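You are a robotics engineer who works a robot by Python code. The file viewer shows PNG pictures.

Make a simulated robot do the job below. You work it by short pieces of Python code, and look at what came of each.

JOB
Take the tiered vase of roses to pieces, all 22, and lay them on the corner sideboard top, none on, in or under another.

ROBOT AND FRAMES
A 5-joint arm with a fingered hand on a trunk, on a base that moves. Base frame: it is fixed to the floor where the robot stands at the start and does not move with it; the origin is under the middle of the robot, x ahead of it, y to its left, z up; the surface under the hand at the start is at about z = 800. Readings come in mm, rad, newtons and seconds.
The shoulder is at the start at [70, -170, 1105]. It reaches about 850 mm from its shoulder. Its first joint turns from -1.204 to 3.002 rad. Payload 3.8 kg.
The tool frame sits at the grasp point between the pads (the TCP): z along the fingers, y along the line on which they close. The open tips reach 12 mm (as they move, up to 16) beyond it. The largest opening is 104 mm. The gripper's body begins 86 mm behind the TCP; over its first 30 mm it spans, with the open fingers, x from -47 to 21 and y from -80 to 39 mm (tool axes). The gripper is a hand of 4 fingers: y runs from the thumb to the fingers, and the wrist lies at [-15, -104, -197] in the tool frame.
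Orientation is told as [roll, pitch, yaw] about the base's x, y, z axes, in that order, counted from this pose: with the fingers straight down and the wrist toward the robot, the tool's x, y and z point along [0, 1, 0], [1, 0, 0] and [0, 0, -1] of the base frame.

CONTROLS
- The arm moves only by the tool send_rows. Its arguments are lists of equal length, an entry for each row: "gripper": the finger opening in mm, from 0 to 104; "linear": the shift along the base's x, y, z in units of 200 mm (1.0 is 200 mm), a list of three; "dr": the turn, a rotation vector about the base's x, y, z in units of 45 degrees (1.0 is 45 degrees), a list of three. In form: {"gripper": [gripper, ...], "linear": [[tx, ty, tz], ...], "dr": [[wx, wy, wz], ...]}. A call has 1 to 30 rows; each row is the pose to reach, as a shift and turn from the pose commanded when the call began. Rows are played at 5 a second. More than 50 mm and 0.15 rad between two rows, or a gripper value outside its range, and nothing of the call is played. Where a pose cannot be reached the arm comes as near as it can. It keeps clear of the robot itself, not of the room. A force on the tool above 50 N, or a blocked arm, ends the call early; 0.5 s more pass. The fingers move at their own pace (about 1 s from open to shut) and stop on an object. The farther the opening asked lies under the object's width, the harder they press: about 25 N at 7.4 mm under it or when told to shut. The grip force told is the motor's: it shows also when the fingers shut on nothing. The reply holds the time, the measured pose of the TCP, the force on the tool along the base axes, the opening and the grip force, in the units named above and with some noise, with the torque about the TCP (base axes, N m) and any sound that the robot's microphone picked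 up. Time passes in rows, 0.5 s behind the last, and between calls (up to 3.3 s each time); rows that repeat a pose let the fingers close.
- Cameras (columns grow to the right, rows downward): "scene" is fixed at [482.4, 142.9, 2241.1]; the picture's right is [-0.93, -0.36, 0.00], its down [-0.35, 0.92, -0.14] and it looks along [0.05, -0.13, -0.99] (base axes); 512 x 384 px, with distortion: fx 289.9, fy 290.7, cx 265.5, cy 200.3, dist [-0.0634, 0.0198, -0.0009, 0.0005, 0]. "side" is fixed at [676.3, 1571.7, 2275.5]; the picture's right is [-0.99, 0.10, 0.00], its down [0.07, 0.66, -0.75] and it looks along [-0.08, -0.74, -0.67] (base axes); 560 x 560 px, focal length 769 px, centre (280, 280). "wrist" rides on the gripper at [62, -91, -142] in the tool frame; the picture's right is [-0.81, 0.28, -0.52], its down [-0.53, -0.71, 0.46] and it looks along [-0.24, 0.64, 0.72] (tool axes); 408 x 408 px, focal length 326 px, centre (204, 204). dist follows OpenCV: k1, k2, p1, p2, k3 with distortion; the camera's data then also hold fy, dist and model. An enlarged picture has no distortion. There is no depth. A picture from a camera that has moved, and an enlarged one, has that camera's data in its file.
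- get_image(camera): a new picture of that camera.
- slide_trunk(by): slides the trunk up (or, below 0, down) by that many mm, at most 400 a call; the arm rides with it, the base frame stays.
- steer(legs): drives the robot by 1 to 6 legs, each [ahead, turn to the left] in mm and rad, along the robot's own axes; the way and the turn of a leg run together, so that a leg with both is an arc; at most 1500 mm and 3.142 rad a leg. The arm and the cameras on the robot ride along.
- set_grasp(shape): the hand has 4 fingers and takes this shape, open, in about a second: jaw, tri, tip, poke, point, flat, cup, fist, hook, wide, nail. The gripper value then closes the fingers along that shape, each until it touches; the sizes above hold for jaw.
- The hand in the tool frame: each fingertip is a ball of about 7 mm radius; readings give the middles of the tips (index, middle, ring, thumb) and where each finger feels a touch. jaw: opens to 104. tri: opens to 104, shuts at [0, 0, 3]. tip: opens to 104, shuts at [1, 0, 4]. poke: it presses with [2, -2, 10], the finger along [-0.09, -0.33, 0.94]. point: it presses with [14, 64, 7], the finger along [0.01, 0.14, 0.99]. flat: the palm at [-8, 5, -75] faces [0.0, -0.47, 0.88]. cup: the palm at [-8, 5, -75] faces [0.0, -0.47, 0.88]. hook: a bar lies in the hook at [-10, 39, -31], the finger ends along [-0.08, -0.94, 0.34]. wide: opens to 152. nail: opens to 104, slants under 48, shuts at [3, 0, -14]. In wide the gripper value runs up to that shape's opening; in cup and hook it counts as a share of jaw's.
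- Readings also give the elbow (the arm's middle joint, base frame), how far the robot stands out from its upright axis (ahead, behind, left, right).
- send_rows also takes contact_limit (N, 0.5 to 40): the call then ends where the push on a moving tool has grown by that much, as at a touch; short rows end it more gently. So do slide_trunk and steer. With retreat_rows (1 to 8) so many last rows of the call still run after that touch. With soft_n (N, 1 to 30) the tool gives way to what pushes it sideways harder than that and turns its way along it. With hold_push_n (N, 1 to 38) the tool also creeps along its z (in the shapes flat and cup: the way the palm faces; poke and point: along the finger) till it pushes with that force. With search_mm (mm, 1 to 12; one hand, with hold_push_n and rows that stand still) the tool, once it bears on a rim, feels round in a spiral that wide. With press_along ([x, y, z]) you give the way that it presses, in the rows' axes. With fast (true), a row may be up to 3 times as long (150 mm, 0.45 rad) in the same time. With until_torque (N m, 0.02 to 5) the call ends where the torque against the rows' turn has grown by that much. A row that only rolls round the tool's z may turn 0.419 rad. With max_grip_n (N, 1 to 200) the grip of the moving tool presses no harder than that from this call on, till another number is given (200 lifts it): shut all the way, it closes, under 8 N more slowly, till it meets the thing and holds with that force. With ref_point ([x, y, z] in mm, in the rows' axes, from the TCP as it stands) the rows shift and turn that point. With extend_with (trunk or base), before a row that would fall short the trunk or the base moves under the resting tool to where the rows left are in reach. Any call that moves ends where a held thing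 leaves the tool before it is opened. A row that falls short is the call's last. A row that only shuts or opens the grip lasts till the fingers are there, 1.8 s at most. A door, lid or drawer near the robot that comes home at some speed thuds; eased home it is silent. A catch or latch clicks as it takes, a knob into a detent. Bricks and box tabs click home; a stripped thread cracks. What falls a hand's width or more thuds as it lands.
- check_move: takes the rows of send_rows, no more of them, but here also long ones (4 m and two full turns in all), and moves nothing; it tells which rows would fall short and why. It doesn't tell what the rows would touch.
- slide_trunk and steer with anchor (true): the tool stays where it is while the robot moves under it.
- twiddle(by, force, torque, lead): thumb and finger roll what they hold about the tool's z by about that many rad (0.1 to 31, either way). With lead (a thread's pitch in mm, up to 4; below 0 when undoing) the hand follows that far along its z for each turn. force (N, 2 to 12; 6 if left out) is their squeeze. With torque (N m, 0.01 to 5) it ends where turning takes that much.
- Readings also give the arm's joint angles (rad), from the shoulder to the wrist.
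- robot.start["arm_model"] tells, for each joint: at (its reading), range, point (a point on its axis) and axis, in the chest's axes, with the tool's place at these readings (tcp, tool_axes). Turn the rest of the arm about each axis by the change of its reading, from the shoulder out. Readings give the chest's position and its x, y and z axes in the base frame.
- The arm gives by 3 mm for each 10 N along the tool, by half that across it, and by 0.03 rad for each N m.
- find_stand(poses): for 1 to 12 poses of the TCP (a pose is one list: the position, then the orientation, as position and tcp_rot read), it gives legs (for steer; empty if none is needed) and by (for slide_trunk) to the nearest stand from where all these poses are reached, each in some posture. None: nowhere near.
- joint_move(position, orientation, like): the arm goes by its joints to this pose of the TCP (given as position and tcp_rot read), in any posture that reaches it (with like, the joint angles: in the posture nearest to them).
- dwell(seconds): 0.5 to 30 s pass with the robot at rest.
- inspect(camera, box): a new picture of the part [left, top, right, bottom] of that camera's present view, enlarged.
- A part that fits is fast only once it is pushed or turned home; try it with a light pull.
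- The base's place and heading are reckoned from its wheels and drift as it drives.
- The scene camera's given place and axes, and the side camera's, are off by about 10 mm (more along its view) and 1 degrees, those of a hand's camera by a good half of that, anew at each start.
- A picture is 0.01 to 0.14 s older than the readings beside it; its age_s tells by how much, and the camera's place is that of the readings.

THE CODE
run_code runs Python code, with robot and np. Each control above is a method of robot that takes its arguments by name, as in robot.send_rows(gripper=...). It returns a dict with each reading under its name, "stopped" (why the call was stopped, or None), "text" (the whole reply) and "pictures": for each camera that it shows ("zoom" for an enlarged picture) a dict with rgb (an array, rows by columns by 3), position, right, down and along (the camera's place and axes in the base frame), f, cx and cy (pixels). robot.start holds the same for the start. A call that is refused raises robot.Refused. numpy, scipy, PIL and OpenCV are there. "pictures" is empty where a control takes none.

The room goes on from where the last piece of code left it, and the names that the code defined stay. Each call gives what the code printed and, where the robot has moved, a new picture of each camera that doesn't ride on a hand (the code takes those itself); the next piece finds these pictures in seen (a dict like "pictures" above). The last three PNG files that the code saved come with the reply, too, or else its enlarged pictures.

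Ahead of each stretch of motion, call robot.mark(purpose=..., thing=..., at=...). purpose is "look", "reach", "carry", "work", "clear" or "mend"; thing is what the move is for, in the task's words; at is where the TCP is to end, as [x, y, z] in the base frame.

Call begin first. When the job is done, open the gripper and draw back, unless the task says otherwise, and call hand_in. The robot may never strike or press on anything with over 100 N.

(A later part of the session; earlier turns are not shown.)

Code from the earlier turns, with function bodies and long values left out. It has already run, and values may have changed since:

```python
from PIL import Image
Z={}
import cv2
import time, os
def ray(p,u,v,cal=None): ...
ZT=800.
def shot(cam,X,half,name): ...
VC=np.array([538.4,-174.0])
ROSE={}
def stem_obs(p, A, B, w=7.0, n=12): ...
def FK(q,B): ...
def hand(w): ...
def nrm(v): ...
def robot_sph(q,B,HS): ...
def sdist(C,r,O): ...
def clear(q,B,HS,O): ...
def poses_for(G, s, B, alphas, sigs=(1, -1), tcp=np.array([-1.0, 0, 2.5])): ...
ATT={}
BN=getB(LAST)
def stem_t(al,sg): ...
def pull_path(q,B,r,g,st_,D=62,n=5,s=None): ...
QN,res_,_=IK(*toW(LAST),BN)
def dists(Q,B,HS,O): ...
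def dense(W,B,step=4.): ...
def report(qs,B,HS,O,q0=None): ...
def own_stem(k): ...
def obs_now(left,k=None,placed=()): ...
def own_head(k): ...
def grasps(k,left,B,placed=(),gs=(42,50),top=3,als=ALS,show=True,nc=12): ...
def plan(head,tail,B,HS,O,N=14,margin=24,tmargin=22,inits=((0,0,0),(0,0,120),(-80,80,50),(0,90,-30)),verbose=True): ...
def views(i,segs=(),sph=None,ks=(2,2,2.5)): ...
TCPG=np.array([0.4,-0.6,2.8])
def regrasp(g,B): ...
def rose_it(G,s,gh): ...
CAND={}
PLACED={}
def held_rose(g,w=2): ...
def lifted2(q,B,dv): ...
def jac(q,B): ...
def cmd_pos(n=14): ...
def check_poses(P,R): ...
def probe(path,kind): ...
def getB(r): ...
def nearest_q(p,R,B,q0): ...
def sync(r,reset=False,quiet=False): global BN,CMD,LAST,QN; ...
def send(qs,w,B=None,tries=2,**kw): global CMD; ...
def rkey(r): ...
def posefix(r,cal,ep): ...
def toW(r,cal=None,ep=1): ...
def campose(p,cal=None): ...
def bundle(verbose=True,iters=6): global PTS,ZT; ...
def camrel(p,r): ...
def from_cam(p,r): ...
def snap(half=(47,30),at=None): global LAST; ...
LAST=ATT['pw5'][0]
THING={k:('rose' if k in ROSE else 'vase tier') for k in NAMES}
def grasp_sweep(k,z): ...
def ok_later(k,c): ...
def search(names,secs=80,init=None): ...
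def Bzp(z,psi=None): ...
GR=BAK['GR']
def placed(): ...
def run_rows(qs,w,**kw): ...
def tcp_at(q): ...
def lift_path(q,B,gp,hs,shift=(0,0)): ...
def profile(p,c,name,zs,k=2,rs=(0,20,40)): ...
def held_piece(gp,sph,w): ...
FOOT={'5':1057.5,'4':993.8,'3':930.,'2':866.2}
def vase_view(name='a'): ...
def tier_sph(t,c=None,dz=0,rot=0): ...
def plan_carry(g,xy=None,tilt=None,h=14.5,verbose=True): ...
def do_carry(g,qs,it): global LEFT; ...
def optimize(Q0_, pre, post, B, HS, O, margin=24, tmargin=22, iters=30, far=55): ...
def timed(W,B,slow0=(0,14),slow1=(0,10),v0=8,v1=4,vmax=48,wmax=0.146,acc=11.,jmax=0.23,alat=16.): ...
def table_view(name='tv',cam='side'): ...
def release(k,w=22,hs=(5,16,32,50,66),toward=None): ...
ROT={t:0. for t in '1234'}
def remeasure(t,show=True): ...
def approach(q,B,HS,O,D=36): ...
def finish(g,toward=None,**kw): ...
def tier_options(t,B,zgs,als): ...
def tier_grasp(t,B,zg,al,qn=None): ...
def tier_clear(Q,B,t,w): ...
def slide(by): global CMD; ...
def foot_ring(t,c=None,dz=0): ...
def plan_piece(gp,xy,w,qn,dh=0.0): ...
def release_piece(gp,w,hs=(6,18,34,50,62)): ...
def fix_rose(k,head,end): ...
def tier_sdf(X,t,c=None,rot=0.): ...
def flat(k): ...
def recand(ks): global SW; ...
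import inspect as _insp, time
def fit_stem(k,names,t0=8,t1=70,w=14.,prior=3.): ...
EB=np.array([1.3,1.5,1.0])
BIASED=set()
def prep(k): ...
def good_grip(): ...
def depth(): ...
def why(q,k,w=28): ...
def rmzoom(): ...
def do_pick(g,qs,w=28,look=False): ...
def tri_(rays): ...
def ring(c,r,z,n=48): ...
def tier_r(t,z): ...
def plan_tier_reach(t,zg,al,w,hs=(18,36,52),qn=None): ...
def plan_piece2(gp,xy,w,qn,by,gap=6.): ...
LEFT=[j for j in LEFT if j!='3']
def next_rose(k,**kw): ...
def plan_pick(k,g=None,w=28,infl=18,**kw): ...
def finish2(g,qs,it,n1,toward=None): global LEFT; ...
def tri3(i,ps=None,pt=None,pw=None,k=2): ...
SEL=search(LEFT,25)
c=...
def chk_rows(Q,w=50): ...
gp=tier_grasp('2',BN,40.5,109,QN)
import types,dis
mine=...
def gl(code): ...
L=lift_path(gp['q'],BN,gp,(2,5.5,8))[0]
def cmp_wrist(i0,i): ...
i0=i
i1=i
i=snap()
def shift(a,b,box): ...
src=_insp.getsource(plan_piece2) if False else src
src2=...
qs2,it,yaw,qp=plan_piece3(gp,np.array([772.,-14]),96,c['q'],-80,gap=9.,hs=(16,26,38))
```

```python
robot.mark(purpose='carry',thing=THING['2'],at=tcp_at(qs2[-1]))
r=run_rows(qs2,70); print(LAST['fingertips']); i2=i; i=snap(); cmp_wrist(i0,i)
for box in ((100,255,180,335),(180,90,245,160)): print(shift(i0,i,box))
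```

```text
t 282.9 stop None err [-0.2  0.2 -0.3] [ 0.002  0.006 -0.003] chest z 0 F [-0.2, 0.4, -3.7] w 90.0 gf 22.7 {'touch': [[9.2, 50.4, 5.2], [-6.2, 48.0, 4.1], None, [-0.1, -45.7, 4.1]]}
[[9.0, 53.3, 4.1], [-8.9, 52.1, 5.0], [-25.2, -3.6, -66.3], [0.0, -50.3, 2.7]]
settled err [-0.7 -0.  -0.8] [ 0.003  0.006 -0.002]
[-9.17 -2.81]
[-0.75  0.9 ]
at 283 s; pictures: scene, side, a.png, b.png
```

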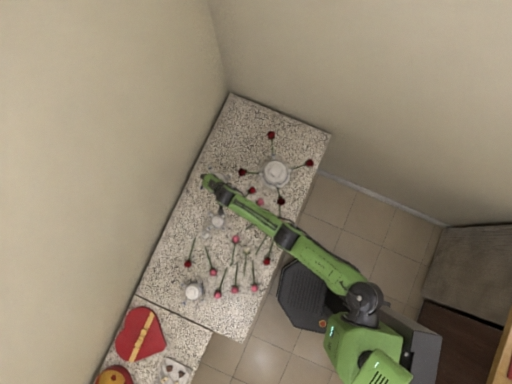

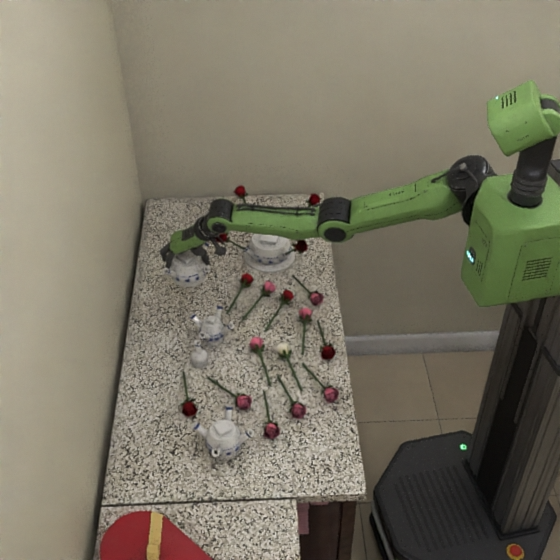

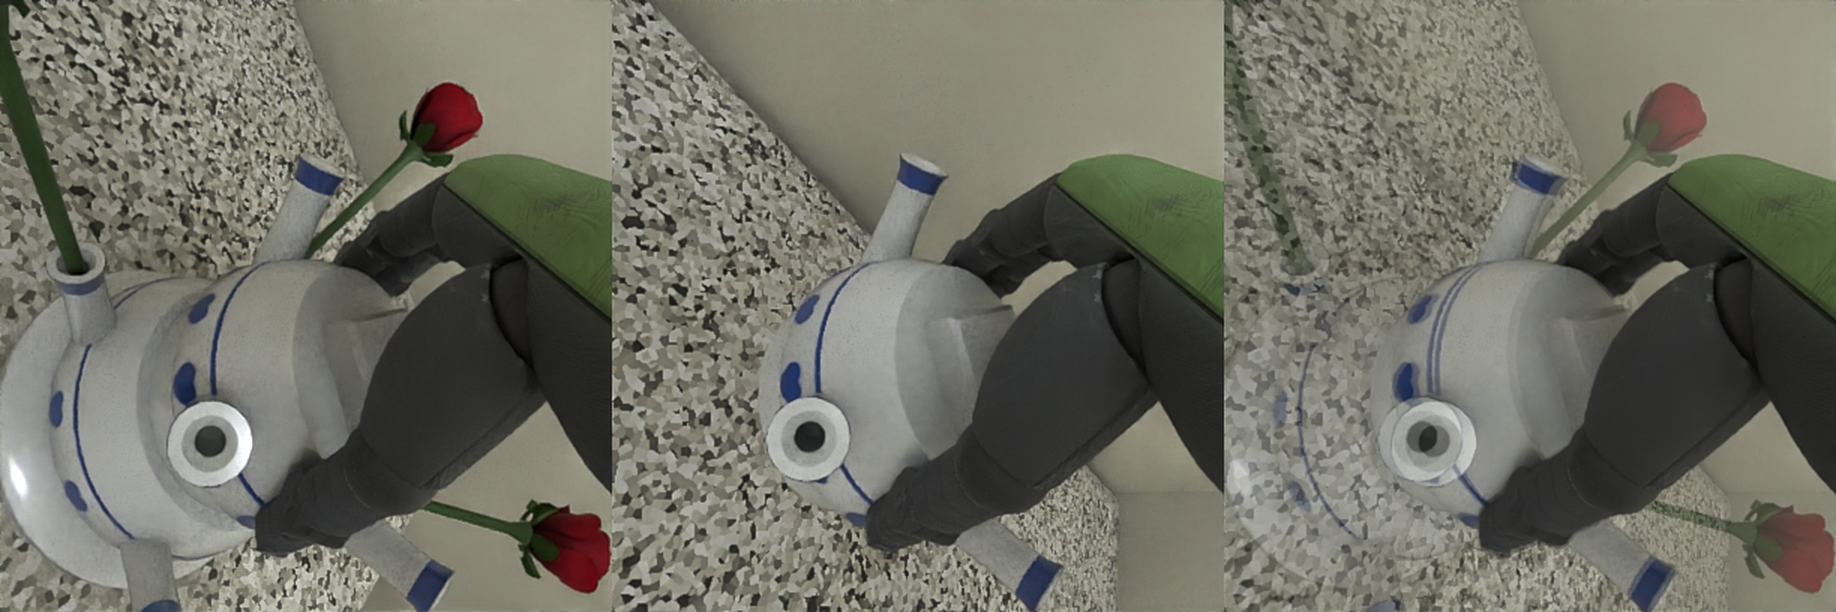

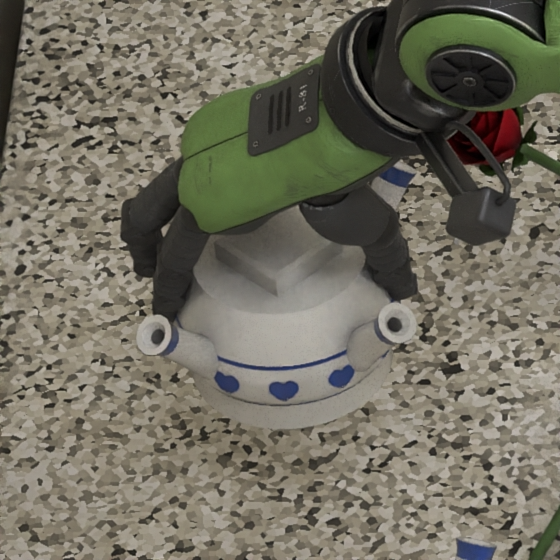

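```python
robot.mark(purpose='carry',thing=THING['2'],at=(np.array(tcp_at(qs2[-1]))-[0,0,85]).tolist())
r=slide(-80)
h=FK(QN,BN)[0][2]+(FK(QN,BN)[1]@TCPG)[2]-(ZT+gp['zg']-FOOT['2']); print('foot above top (no sag)',h)
assert not r['stopped'] and 5<h<13
if r['force'][2]<-1.5:
    D=lift_path(QN,BN,gp,(-(h-3.5)*0.55,-(h-3.5)))[0]; r=send(np.r_[D,D[-1:]],70)
```

```text
cmd shift [ -0.4  -0.3 -81. ] [-662.0, 278.0]
t 284.3 stop None err [-0.2  0.2  0.9] [ 0.003  0.005 -0.002] chest z 0 F [0.0, 1.2, -4.0] w 89.4 gf 22.1 {'touch': [[7.5, 49.7, 5.0], [-8.0, 47.8, 4.8], None, [0.4, -45.1, 3.4]]}
foot above top (no sag) 7.971406861500441
t 285.1 stop None err [-1.4 -0.5  1.4] [ 0.005  0.006 -0.004] chest z 0 F [-0.5, -0.2, -1.3] w 90.3 gf 22.0 {'touch': [[7.9, 49.0, 2.4], [-6.9, 47.9, 5.0], None, [0.0, -45.5, 3.0]]}
at 285 s; pictures: scene, side
```

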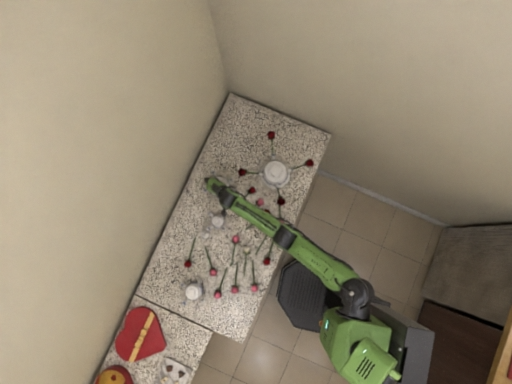

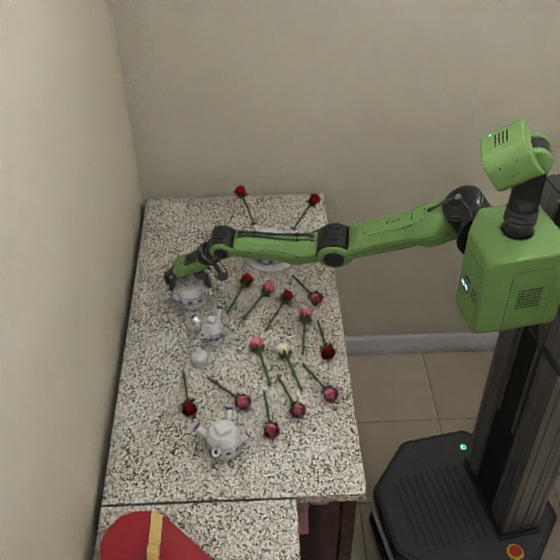

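```python
LEFT=[j for j in LEFT if j!='2']; PLACED['2']=it; ROT['2']+=yaw
d0=lift_path(QN,BN,gp,(-1.5,))[0][0]; P=lift_path(QN,BN,gp,(5,16,32,48,60))[0]
print(clear(P,BN,hand(104),obs_now(LEFT,None,[v for j,v in PLACED.items() if j!='2'])).round())
qs=np.r_[[d0,d0,d0],P]; robot.mark(purpose='clear',thing=THING['2'],at=tcp_at(qs[-1])); r=send(qs,[70]+[104]*7); table_view()
```

```text
[38. 49. 65. 81. 76.]
t 288.4 stop None err [-2.1 -0.4  1.4] [-0.001  0.006 -0.004] chest z 0 F [1.0, 0.4, -0.3] w 97.7 gf 0.1 {}
at 289 s; pictures: scene, side, tv.png
```

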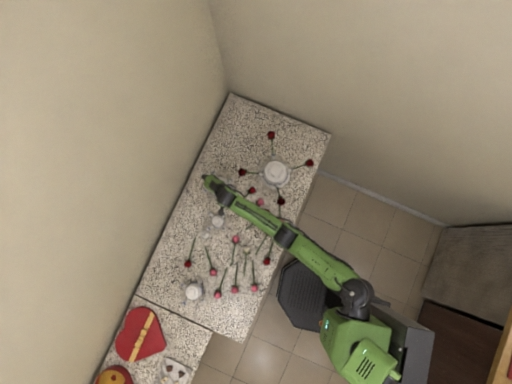

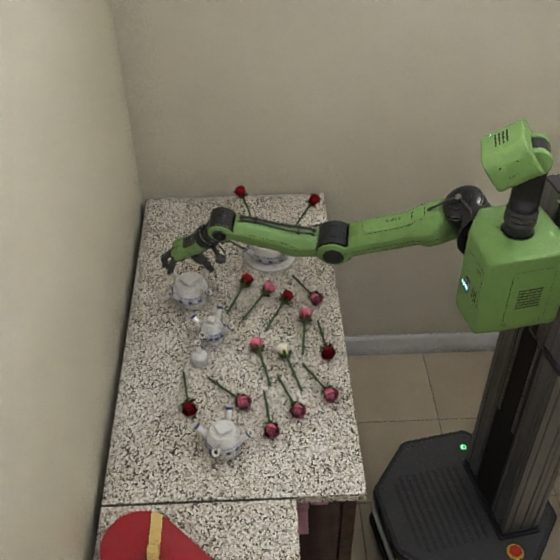

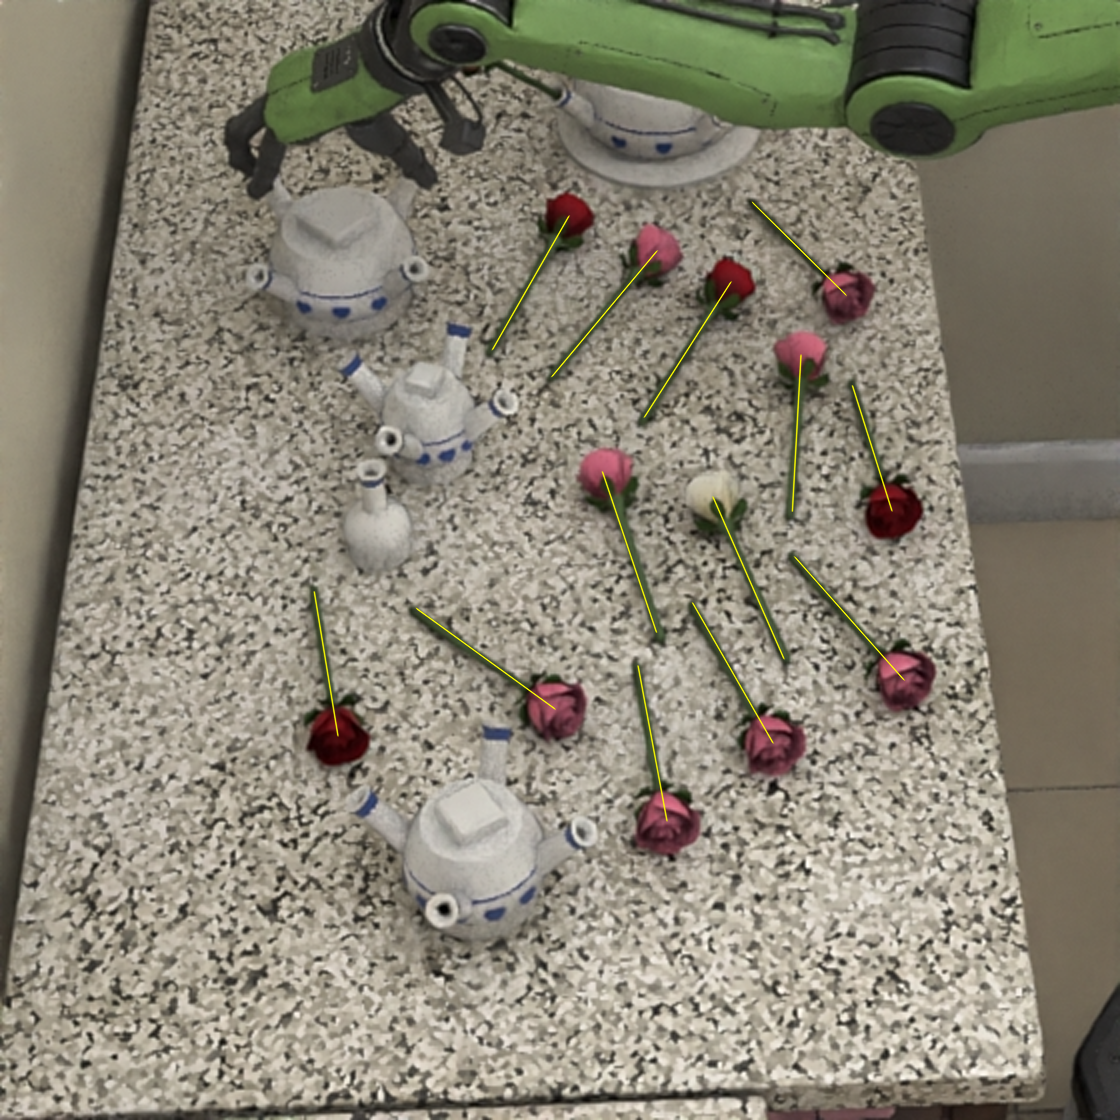

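```python
BZ={'1a':-3.6,'1c':-1.4,'1g':-1.3,'1e':-0.8}
def prep(k):
    if k in BIASED: return
    g_=regrasp(GR[k],BN); z_=FK(g_['q'],BN)[1][:,2]; s=ROSE[k]['s']; zp=nrm(z_-s*(z_@s)); d=EB-s*(EB@s); d=d-zp*(d@zp)+zp*BZ[k]
    ROSE[k]['p']=ROSE[k]['p']+d; BIASED.add(k); print('bias',d.round(1),'along z',(d@z_).round(1),'tool z',z_.round(2))
g,qs=next_rose('1a'); O=obs_now(LEFT,'1a',placed()); report(qs[:6],BN,hand(104),O,QN); report(qs[:6],BN,hand(60),O,QN); print(FK(qs,BN)[0].round().tolist())
print({k:(CAND[k][SEL[k]]['G'][:2].round().tolist(),round(np.degrees(CAND[k][SEL[k]].get('T',0)))) for k in LEFT})
```

```text
tier 1 turn -0.03 shift [ 0.1 -0.2] {'1a': (22, np.float64(0.1)), '1c': (23, np.float64(-0.0)), '1g': (18, np.float64(-0.0)), '1e': (11, np.float64(0.1))}
bias [1.7 2.8 1.6] along z -3.6 tool z [-0.31 -0.8  -0.52]
approach 0.0 [14. 22. 31.]
plan cost 2750 clear -4.2
rows 12 clear by row [16, 32, 30, 25, 29, 45, 44, 33, 33, 20, 13, 11] table 75.6
ok True
{'others': 26.6, 'own head': 14.8, 'own stem': 11.1}
12 al 0.0 -1 42 [ 0.636  0.809  0.949 -1.182 -0.701] J2max 0.81 wrist -1.32 elbow 0.78
rows 6 clear by row [36, 28, 1, -1, 21, 50] table 96.8
rows 6 clear by row [26, 39, 16, 13, 22, 46] table 96.8
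[[771.0, -29.0, 921.0], [766.0, -53.0, 942.0], [755.0, -87.0, 965.0], [739.0, -122.0, 979.0], [713.0, -155.0, 983.0], [680.0, -189.0, 978.0], [648.0, -214.0, 963.0], [623.0, -228.0, 941.0], [608.0, -238.0, 922.0], [602.0, -252.0, 911.0], [598.0, -262.0, 905.0], [595.0, -269.0, 900.0]]
{'1a': ([825.0, 180.0], -10), '1c': ([513.0, -360.0], -10), '1g': ([489.0, -300.0], 0), '1e': ([669.0, -240.0], -10)}
at 295 s; pictures: a.png
```

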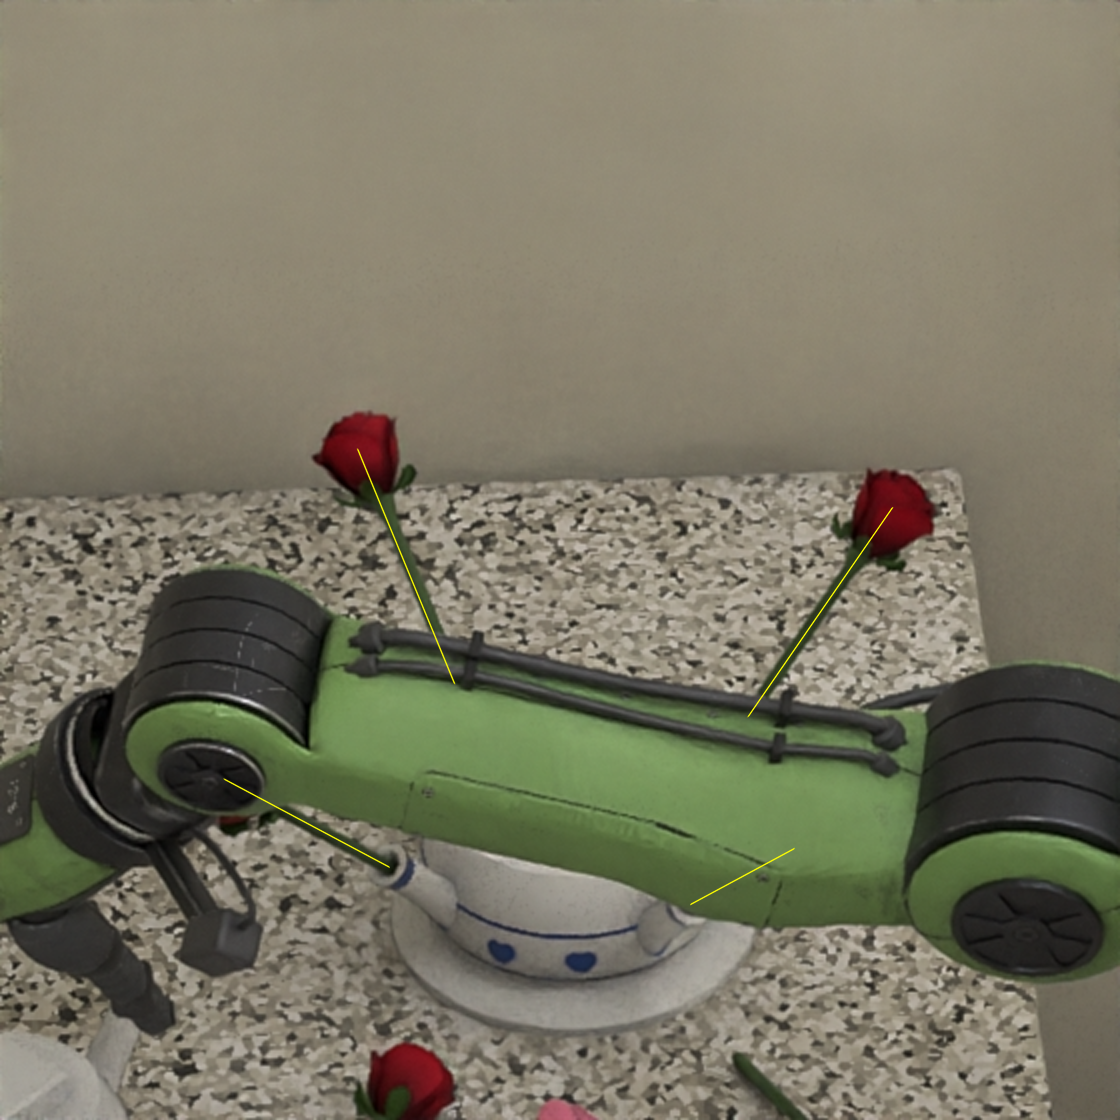

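```python
old=Z['tv']['rgb'].copy(); table_view(); dif=np.abs(cv2.GaussianBlur(old.astype(np.float32),(0,0),2)-cv2.GaussianBlur(Z['tv']['rgb'].astype(np.float32),(0,0),2)).max(2); print(dif.max(),np.argwhere(dif>25).mean(0) if (dif>25).any() else None)
def plan_pick(k,g=None,w=28,infl=18,extra=None,**kw):
    g=grasps(k,LEFT,BN,placed(),top=3,**kw)[0] if g is None else regrasp(g,BN)
    O=np.r_[obs_now(LEFT,k,placed()),own_head(k),own_stem(k)]; HS=hand(w)
    O2=np.concatenate([O]+[v+[0,0,0,infl] for j,v in PLACED.items() if j in '2345']+([extra] if extra is not None else []))
    A=approach(g['q'],BN,HS,O,D=36)
    W=plan([QN],A,BN,HS,O2,N=16); qs=timed(W,BN,v0=16,slow1=(22,13),v1=4); report(qs,BN,HS,O,QN)
    d,t_,w_=dists(dense(np.r_[[QN],qs[:-4]],BN,6.)[0],BN,HS,O); g['ok']=min(d.min(),w_.min(),t_.min())>11 and len(qs)<29
    g['B']=BN.copy(); g['q0']=QN.copy(); print('ok',g['ok']); return g,qs
g,qs=plan_pick('1a',GR['1a'],infl=0,extra=own_head('1g')+[0,0,0,24]); report(qs[:7],BN,hand(104),O,QN); report(qs[:8],BN,hand(60),O,QN); print(FK(qs,BN)[0].round().tolist(),qs[:,2].min())
```

```text
18.920593 None
approach 0.0 [14. 22. 31.]
plan cost 3907 clear 12.6
rows 14 clear by row [17, 34, 53, 52, 57, 65, 72, 66, 46, 33, 31, 20, 13, 11] table 75.6
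ok True
rows 7 clear by row [37, 36, 21, 20, 33, 53, 72] table 96.9
rows 8 clear by row [26, 42, 39, 38, 46, 58, 71, 66] table 96.9
[[774.0, -28.0, 921.0], [776.0, -49.0, 943.0], [776.0, -79.0, 972.0], [769.0, -110.0, 995.0], [755.0, -139.0, 1008.0], [733.0, -167.0, 1009.0], [701.0, -195.0, 1000.0], [666.0, -220.0, 982.0], [636.0, -235.0, 960.0], [616.0, -239.0, 937.0], [606.0, -240.0, 920.0], [601.0, -252.0, 911.0], [598.0, -262.0, 905.0], [595.0, -269.0, 900.0]] 0.7318969867698802
at 297 s; pictures: tv.png
```

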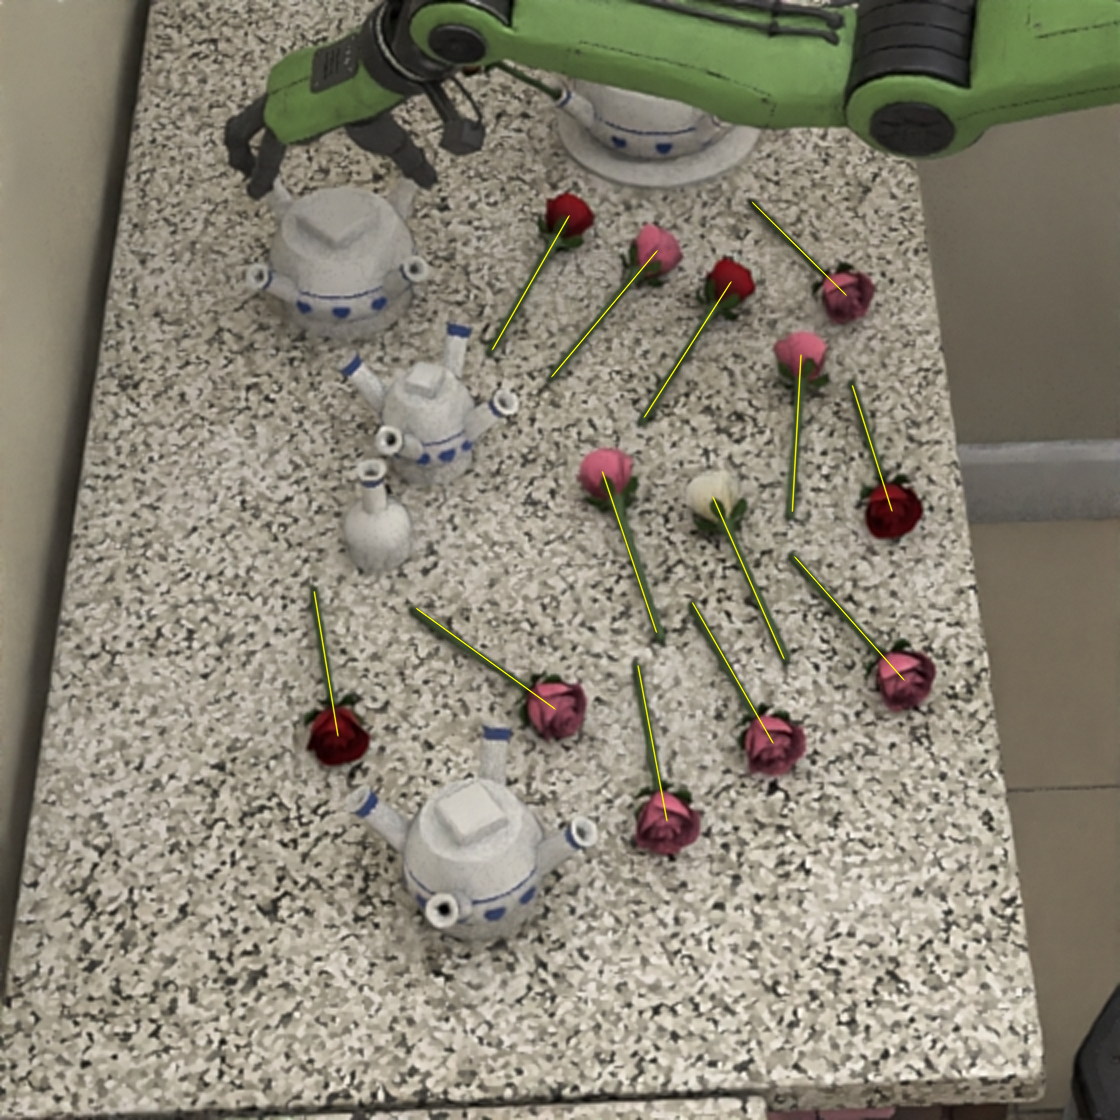

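```python
r=do_pick(g,qs)
```

```text
t 301.9 stop None err [-0.7 -0.1  1.1] [-0.002  0.002  0.   ] chest z 0 F [0.1, 0.7, -0.7] w 1.9 gf 8.3 {'mean force': [0.18, 0.06, 0.33], 'touch': [[9.3, 2.9, 4.8], [-8.1, 2.0, 4.7], None, [0.7, -2.4, 5.9]]}
depth 5.133333333333334 [[8.8, 6.5, 3.6], [-8.0, 6.5, 4.2], [-25.8, -7.1, -59.6], [0.9, -8.1, 3.1]]
at 302 s; pictures: scene, side
```

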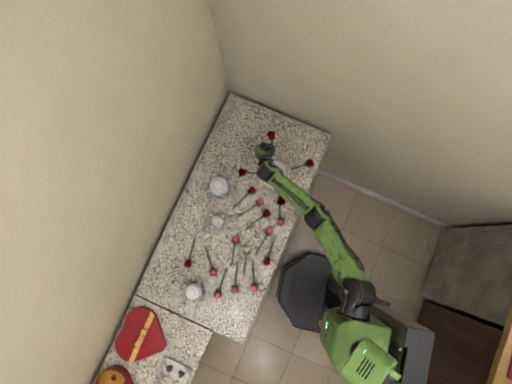

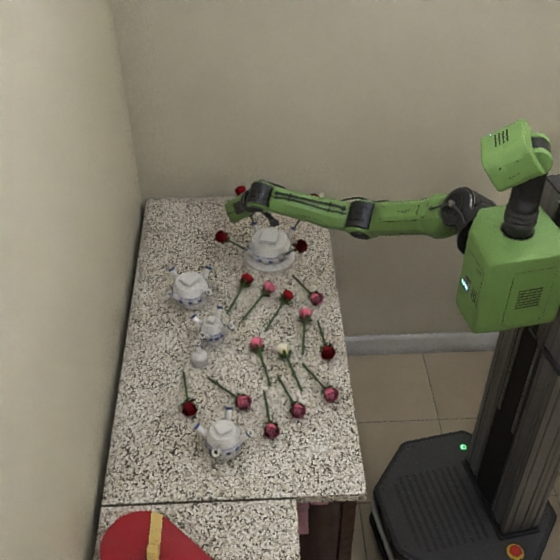

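```python
i=snap()
def grip_depth(n):
    r_=ATT[n][0]; p,R=toW(r_); f_=np.array(r_['fingertips']); ym=(f_[:2,1].mean()+f_[3,1])/2; t_=r_.get('touch') or [None]*4
    if t_[0] is None or t_[1] is None: return
    sl=(t_[0][2]-t_[1][2])/(t_[0][0]-t_[1][0]); A=p+R@np.array([14,ym,3+14*sl]); B=p+R@np.array([36,ym,3+36*sl])
    us=stem_obs(Z[n],A,B,w=9.,n=14); pts=[]
    for u_ in us:
        o,d=ray(Z[n],*u_); o,d=R.T@(o-p),R.T@d; pts.append(o+d*(ym-o[1])/d[1])
    if len(pts)<4: print(n,'few'); return
    pts=np.array(pts); k_=np.polyfit(pts[:,0],pts[:,2],1); print(n,r_['time'],'picture depth',k_[1].round(1),'slope',np.degrees(np.arctan(k_[0])).round(),len(pts),'touch',np.mean([x[2] for x in t_ if x]).round(1),'tips',f_[[0,1,3],2].mean().round(1),'ym',round(ym,1))
for n in sorted([n for n in ATT if n.startswith('pw')],key=lambda n:int(n[2:])):
    if ATT[n][0]['gripper_width']<6 and ATT[n][0]['gripper_force']>5: grip_depth(n)
z=robot.inspect(camera='wrist',box=[150,190,290,330])
```

```text
settled err [-0.7 -0.5  0.7] [-0.003  0.003 -0.001]
pw2 25.3 picture depth 2.5 slope 4.0 14 touch 3.0 tips 3.8 ym -1.1
pw3 26.8 picture depth 2.5 slope 6.0 14 touch 3.3 tips 3.7 ym -1.1
pw4 27.8 picture depth 2.8 slope 5.0 14 touch 3.3 tips 3.7 ym -1.1
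pw5 32.2 picture depth 3.6 slope 3.0 14 touch 3.6 tips 3.3 ym -1.0
pw10 55.3 picture depth -0.5 slope -1.0 14 touch 0.9 tips 2.9 ym -2.1
pw11 60.3 picture depth -1.0 slope -3.0 14 touch 1.3 tips 3.1 ym -2.4
pw12 69.4 picture depth 3.5 slope -0.0 10 touch 3.4 tips 3.4 ym -1.6
pw13 few
pw14 few
pw36 301.9 picture depth 5.7 slope -1.0 14 touch 5.1 tips 3.6 ym -0.8
at 302 s; pictures: 669_zoom.png, 670_zoom.png, 671_zoom.png
```

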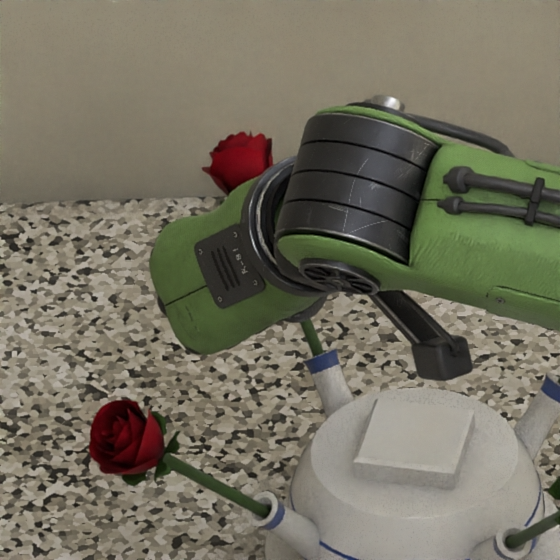

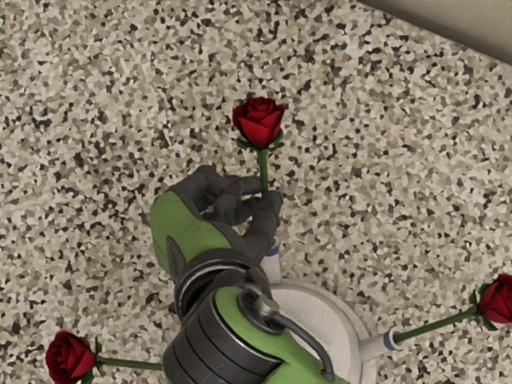

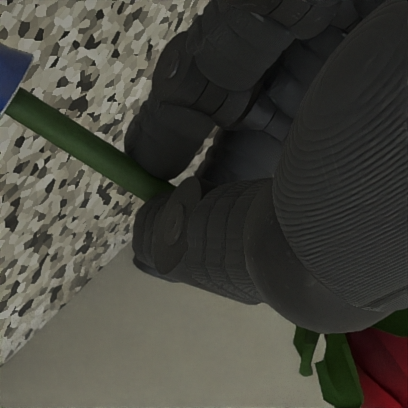

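```python
qs,it=plan_carry(g,h=15); print(np.c_[FK(qs,BN)[0].round(),qs.round(2)])
Dn=dense(qs[4:],BN,6.)[0]; C,rr=robot_sph(Dn,BN,held_rose(g)); print({j:round(float(sdist(C,rr,v_).min())) for j,v_ in PLACED.items() if j in '245' or j=='2h'})
```

```text
plan cost 8756 clear 9.7
rows 21 clear by row [-10, -10, -2, 15, 34, 66, 58, 46, 48, 50, 47, 56, 59, 48, 34, 33, 29, 27, 28, 26, 23] table 2.6
pull err 1.3 dz 2.3 low 7.0 at [825. 180.] az 269 gap 25 open hand 7.0 21.5 J2max 0.83
[[ 598.   -276.    909.      0.65    0.82    0.94   -1.16   -0.71]
 [ 603.   -285.    922.      0.7     0.83    0.9    -1.14   -0.74]
 [ 609.   -296.    935.      0.76    0.83    0.83   -1.12   -0.79]
 [ 625.   -293.    946.      0.83    0.82    0.79   -1.09   -0.8 ]
 [ 650.   -278.    955.      0.89    0.79    0.75   -1.05   -0.77]
 [ 682.   -253.    963.      0.96    0.75    0.72   -1.01   -0.72]
 [ 715.   -219.    968.      1.      0.7     0.7    -0.98   -0.64]
 [ 743.   -181.    972.      1.04    0.64    0.7    -0.97   -0.56]
 [ 765.   -139.    974.      1.05    0.59    0.72   -0.99   -0.48]
 [ 782.    -95.    972.      1.06    0.53    0.75   -1.02   -0.4 ]
 [ 795.    -49.    966.      1.05    0.47    0.78   -1.04   -0.33]
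 [ 805.     -4.    956.      1.04    0.41    0.8    -1.06   -0.26]
 [ 812.     42.    943.      1.02    0.36    0.82   -1.06   -0.19]
 [ 818.     86.    928.      1.      0.3     0.83   -1.04   -0.13]
 [ 822.    128.    909.      0.98    0.24    0.82   -1.     -0.07]
 [ 824.    159.    889.      0.96    0.2     0.79   -0.95   -0.03]
 [ 825.    177.    872.      0.95    0.18    0.75   -0.89   -0.01]
 [ 826.    180.    851.      0.95    0.17    0.68   -0.82   -0.  ]
 [ 826.    180.    835.      0.96    0.17    0.61   -0.75   -0.01]
 [ 826.    180.    826.      0.97    0.17    0.56   -0.71   -0.01]
 [ 825.    180.    820.      0.98    0.17    0.52   -0.68   -0.01]]
{'5': 24, '4': 23, '2h': 26, '2': 34}
at 302 s; pictures: none, as the robot has not moved
```

```python
assert good_grip(); r=do_carry(g,qs,it); assert not r['stopped'] and good_grip() and abs(r['force'][2])<6
r=release('1a',toward=VC); table_view()
```

```text
t 306.4 stop None err [-1.   0.   0.2] [0.001 0.002 0.001] chest z 0 F [0.3, 0.2, -0.2] w 1.3 gf 8.4 {'touch': [[9.2, 1.6, 4.9], [-8.1, 2.7, 4.2], None, [0.3, -2.7, 5.1]]}
release [-0.2 -0.2] [23. 27. 33. 39. 37.] [ 8. 12. 24. 34. 45.]
t 308.9 stop None err [0.9 0.1 0.2] [ 0.002 -0.005 -0.001] chest z 0 F [0.5, -0.5, -0.2] w 21.6 gf 0.1 {}
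at 309 s; pictures: scene, side, tv.png
```

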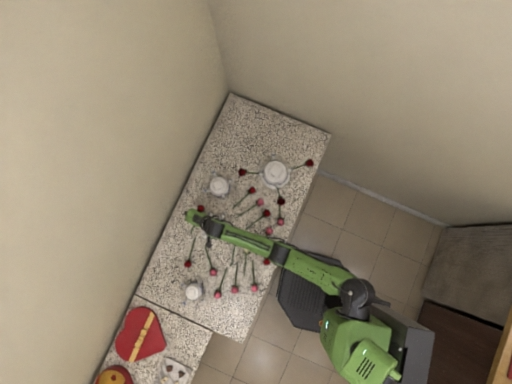

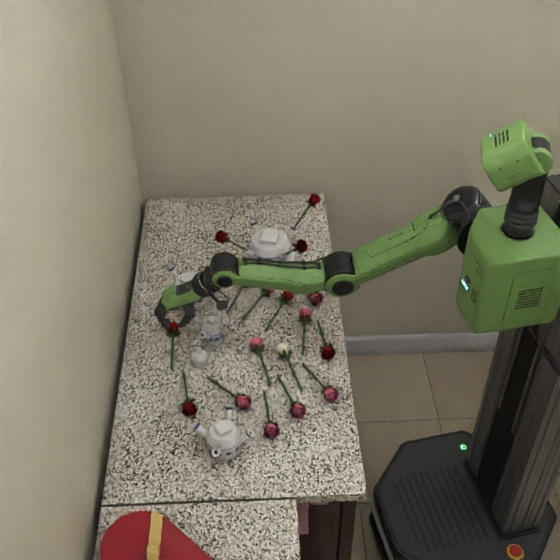

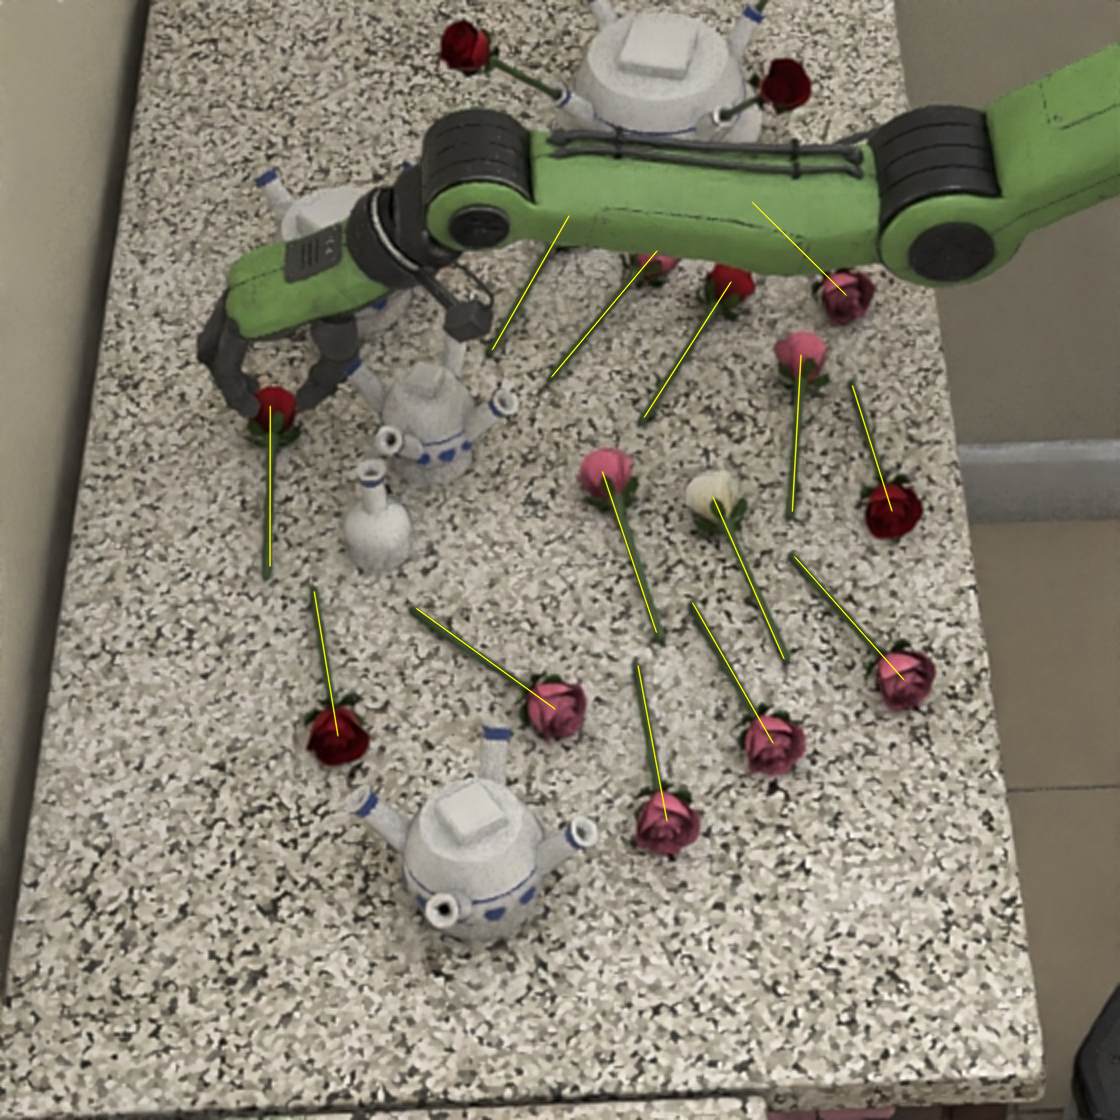

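```python
fix_rose('1a',(274,408),(267,577)); BZ['1c']=-1.1
g,qs=next_rose('1c'); print(FK(qs,BN)[0].round().tolist())
```

```text
1a [-2. -4. -6.] [ 3.  2. -8.]
tier 1 turn 0.03 shift [-0. -0.] {'1c': (24, np.float64(-0.0)), '1g': (24, np.float64(0.0)), '1e': (17, np.float64(0.4))}
bias [0.4 1.1 0.8] along z -1.1 tool z [-0.62 -0.27 -0.74]
approach 0.0 [14. 21. 29.]
plan cost 6900 clear 14.4
rows 16 clear by row [32, 33, 46, 67, 87, 75, 53, 47, 48, 62, 51, 50, 33, 20, 13, 11] table 76.6
ok True
{'others': 25.5, 'own head': 11.5, 'own stem': 11.0}
16 al 5.0 -1 42 [ 0.255  0.967  1.412 -1.887  0.599] J2max 0.97 wrist -1.95 elbow 0.97
[[805.0, 157.0, 902.0], [789.0, 139.0, 923.0], [764.0, 112.0, 946.0], [732.0, 81.0, 963.0], [698.0, 49.0, 975.0], [664.0, 16.0, 982.0], [630.0, -18.0, 985.0], [598.0, -54.0, 983.0], [570.0, -92.0, 976.0], [542.0, -129.0, 967.0], [512.0, -165.0, 956.0], [485.0, -194.0, 944.0], [464.0, -212.0, 930.0], [452.0, -218.0, 917.0], [444.0, -222.0, 907.0], [438.0, -225.0, 900.0]]
at 309 s; pictures: a.png
```

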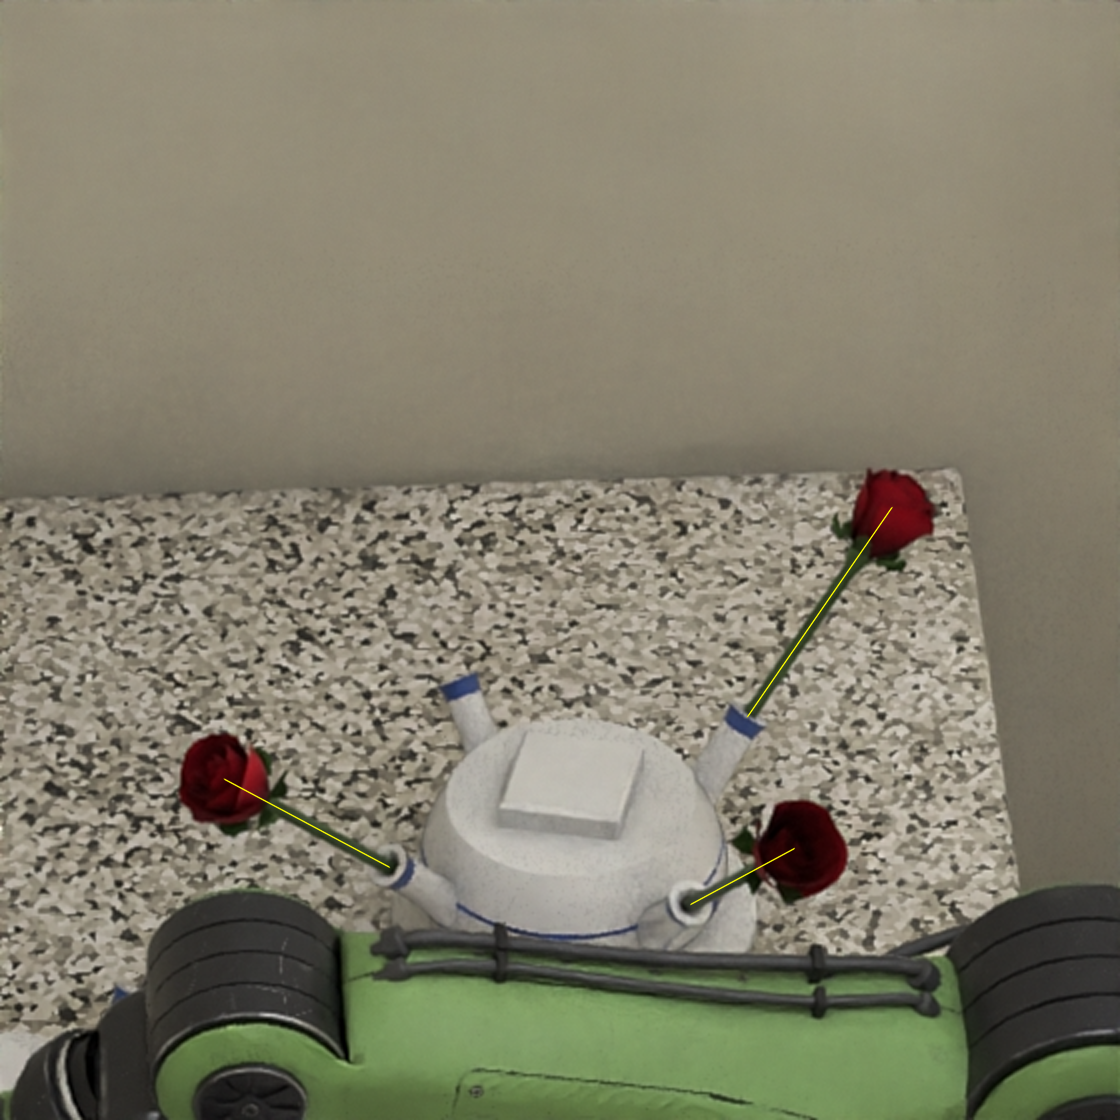

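```python
qc,itc=plan_carry(g); print(qc[:6].round(2)); t_=chk_rows(np.r_[qs,qc][:30]); print(t_,len(qs)+len(qc))
assert t_.startswith('every') and qc[:,3].min()>-1.975
r=do_pick(g,qs)
```

```text
plan cost 1595 clear 7.0
rows 14 clear by row [-13, -12, -5, 9, 26, 50, 66, 66, 74, 82, 77, 73, 64, 57] table -0.1
pull err 6.2 dz 0 low 4.3 at [ 513. -360.] az 185 gap 271 open hand 4.3 57.5 J2max 1.02
[[ 0.26  0.98  1.42 -1.92  0.59]
 [ 0.27  1.    1.41 -1.96  0.56]
 [ 0.32  1.01  1.36 -1.99  0.52]
 [ 0.38  1.02  1.27 -1.93  0.51]
 [ 0.44  1.02  1.18 -1.84  0.55]
 [ 0.49  1.02  1.08 -1.73  0.64]]
every row is in reach 30
Traceback (most recent call last):
  File "code165", line 2, in <module>
    assert t_.startswith('every') and qc[:,3].min()>-1.975
           ^^^^^^^^^^^^^^^^^^^^^^^^^^^^^^^^^^^^^^^^^^^^^^^
AssertionError
at 309 s; pictures: scene, side
```

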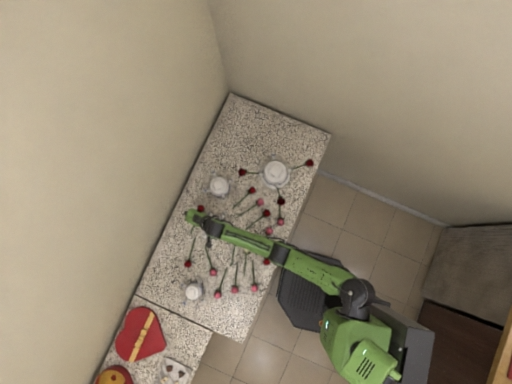

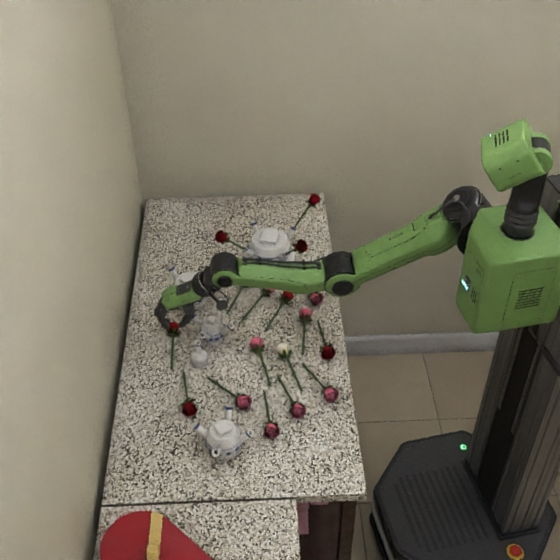

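```python
print([(j_.get('range')) for j_ in robot.start['arm_model']['joints']] if isinstance(robot.start['arm_model'],dict) and 'joints' in robot.start['arm_model'] else robot.start['arm_model'])
out=grasps('1c',LEFT,BN,placed(),top=12,nc=40)
for k in ('1g','1e'): grasps(k,[j for j in LEFT if j!='1c' and (k=='1g' or j!='1g')],BN,placed(),top=6,nc=30)
```

```text
{'at': [2.21639, 0.28693, 0.0, 0.23108, 0.0, -1.8017, -0.28693], 'range': [[-1.15192, 2.96706], [-0.40143, 2.56563], [0.0, 0.0], [0.03491, 2.51327], [0.0, 0.0], [-2.00713, 2.00713], [-3.00197, 3.00197]], 'point': [[69.9, -100.2, 0.1], [69.9, -169.4, 0.1], [148.0, -198.2, 58.9], [312.2, -265.4, 219.7], [389.9, -292.3, 268.2], [507.1, -345.4, 411.7], [540.2, -345.4, 367.8]], 'axis': [[0.0, -1.0, 0.0002], [0.6017, -0.0002, -0.7987], [0.0, 0.0, 0.0], [-0.2261, -0.9591, -0.1701], [0.0, 0.0, 0.0], [-0.2261, -0.9591, -0.1701], [0.6018, -0.0002, -0.7986]], 'slides': [False, False, False, False, False, False, False], 'tcp': [611.5, -330.5, 214.5], 'tool_axes': [[0.0, 1.0, -0.0002], [1.0, 0.0, 0.0], [0.0, -0.0002, -1.0]]}
1208 1c sc1 al5- g42 own11 c25/39/25 err6.0 sw0.10 q[ 0.26  0.97  1.41 -1.89  0.6 ]
1208 1c sc1 al15- g42 own5 c27/39/22 err1.5 sw0.06 q[ 0.78  0.91  0.7  -1.93  0.54]
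1208 1c sc7 al5- g50 own9 c33/46/21 err9.3 sw0.09 q[ 0.39  0.95  1.26 -1.95  0.53]
1208 1c sc9 al10+ g50 own11 c26/31/19 err6.3 sw0.19 q[-0.42  1.15  1.85 -1.64 -2.17]
1208 1c sc17 al10+ g42 own18 c13/19/19 err6.0 sw0.16 q[-0.33  1.09  1.82 -1.67 -2.26]
1208 1c sc25 al15+ g42 own18 c26/39/24 err17.7 sw0.20 q[-0.56  1.24  1.87 -1.51 -2.09]
1208 1g sc0 al20+ g42 own17 c26/34/23 err1.2 sw0.09 q[ 0.23  0.83  1.58 -1.25  1.63]
1208 1g sc1 al25+ g42 own16 c26/38/21 err1.2 sw0.09 q[ 0.3   0.8   1.55 -1.32  1.52]
1208 1g sc2 al15+ g50 own11 c25/33/18 err1.0 sw0.10 q[ 0.19  0.85  1.6  -1.17  1.72]
1208 1g sc3 al30+ g42 own15 c27/40/20 err1.2 sw0.09 q[ 0.36  0.77  1.5  -1.39  1.4 ]
1208 1g sc4 al20+ g50 own11 c31/38/16 err1.0 sw0.10 q[ 0.26  0.82  1.57 -1.26  1.61]
1208 1g sc5 al15+ g42 own18 c18/29/17 err1.2 sw0.09 q[ 0.16  0.86  1.6  -1.16  1.74]
1208 1e sc3 al-5+ g42 own18 c18/27/23 err1.8 sw0.10 q[-0.34  1.15  1.    1.16  1.93]
1208 1e sc4 al-10+ g50 own11 c19/28/23 err1.6 sw0.10 q[-0.29  1.1   0.95  1.24  1.96]
1208 1e sc8 al-10+ g42 own18 c15/23/24 err2.0 sw0.10 q[-0.25  1.06  0.91  1.25  1.94]
1208 1e sc10 al-15+ g50 own11 c15/25/21 err1.9 sw0.10 q[-0.2   1.02  0.85  1.33  1.98]
1208 1e sc13 al-5+ g50 own11 c22/32/23 err10.6 sw0.10 q[-0.37  1.19  1.03  1.15  1.95]
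1208 1e sc14 al-15- g42 own17 c17/29/7 err2.5 sw0.10 q[-0.43  1.06  1.08  1.26 -1.54]
at 309 s; pictures: none, as the robot has not moved
```

```python
r_=ROSE['1c']
for gg in (36,40):
  for al in (-5,0,3,5,8,11,14,17,20):
    q,a_,sg_=poses_for(r_['p']+r_['s']*gg,r_['s'],BN,[np.radians(al)],sigs=(-1,))
    for qi in q:
        if qi[3]>-1: continue
        P,err=pull_path(qi,BN,r_,gg,stem_t(np.radians(al),-1),D=40,n=4); C,rr=robot_sph(qi[None],BN,hand(28))
        print(gg,al,qi.round(2),P[:,3].round(3),round(err,1),'others',sdist(C,rr,obs_now(LEFT,'1c',placed())).min().round(),'head',sdist(C,rr,own_head('1c')).min().round())
```

```text
36 8 [ 0.48  0.91  1.13 -1.93  0.54] [-1.958 -1.981 -1.987 -1.987] 6.5 others 20.0 head 12.0
36 8 [-0.16  1.13  1.74 -1.66  0.92] [-1.694 -1.726 -1.756 -1.785] 5.9 others -35.0 head 12.0
36 11 [ 0.63  0.9   0.92 -1.94  0.53] [-1.961 -1.98  -1.987 -1.987] 4.4 others 21.0 head 10.0
36 11 [-0.4   1.28  1.84 -1.54  1.18] [-1.583 -1.626 -1.667 -1.706] 15.7 others -21.0 head 10.0
36 14 [ 0.75  0.9   0.75 -1.92  0.54] [-1.942 -1.96  -1.976 -1.987] 0.8 others 21.0 head 8.0
36 17 [ 0.84  0.9   0.61 -1.9   0.56] [-1.915 -1.932 -1.948 -1.962] 0.4 others 21.0 head 6.0
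36 20 [ 0.89  0.92  0.53 -1.88  0.58] [-1.893 -1.909 -1.923 -1.936] 0.7 others 25.0 head 3.0
40 8 [ 0.51  0.92  1.1  -1.95  0.52] [-1.968 -1.987 -1.987 -1.987] 7.0 others 24.0 head 10.0
40 8 [-0.24  1.18  1.78 -1.63  0.99] [-1.669 -1.703 -1.736 -1.768] 6.2 others -39.0 head 10.0
40 11 [ 0.65  0.91  0.89 -1.95  0.52] [-1.966 -1.985 -1.987 -1.987] 4.7 others 24.0 head 8.0
40 14 [ 0.75  0.91  0.75 -1.93  0.53] [-1.949 -1.966 -1.981 -1.987] 1.2 others 25.0 head 6.0
40 20 [ 0.9   0.92  0.52 -1.88  0.58] [-1.896 -1.912 -1.926 -1.94 ] 0.5 others 27.0 head 1.0
at 309 s; pictures: none, as the robot has not moved
```

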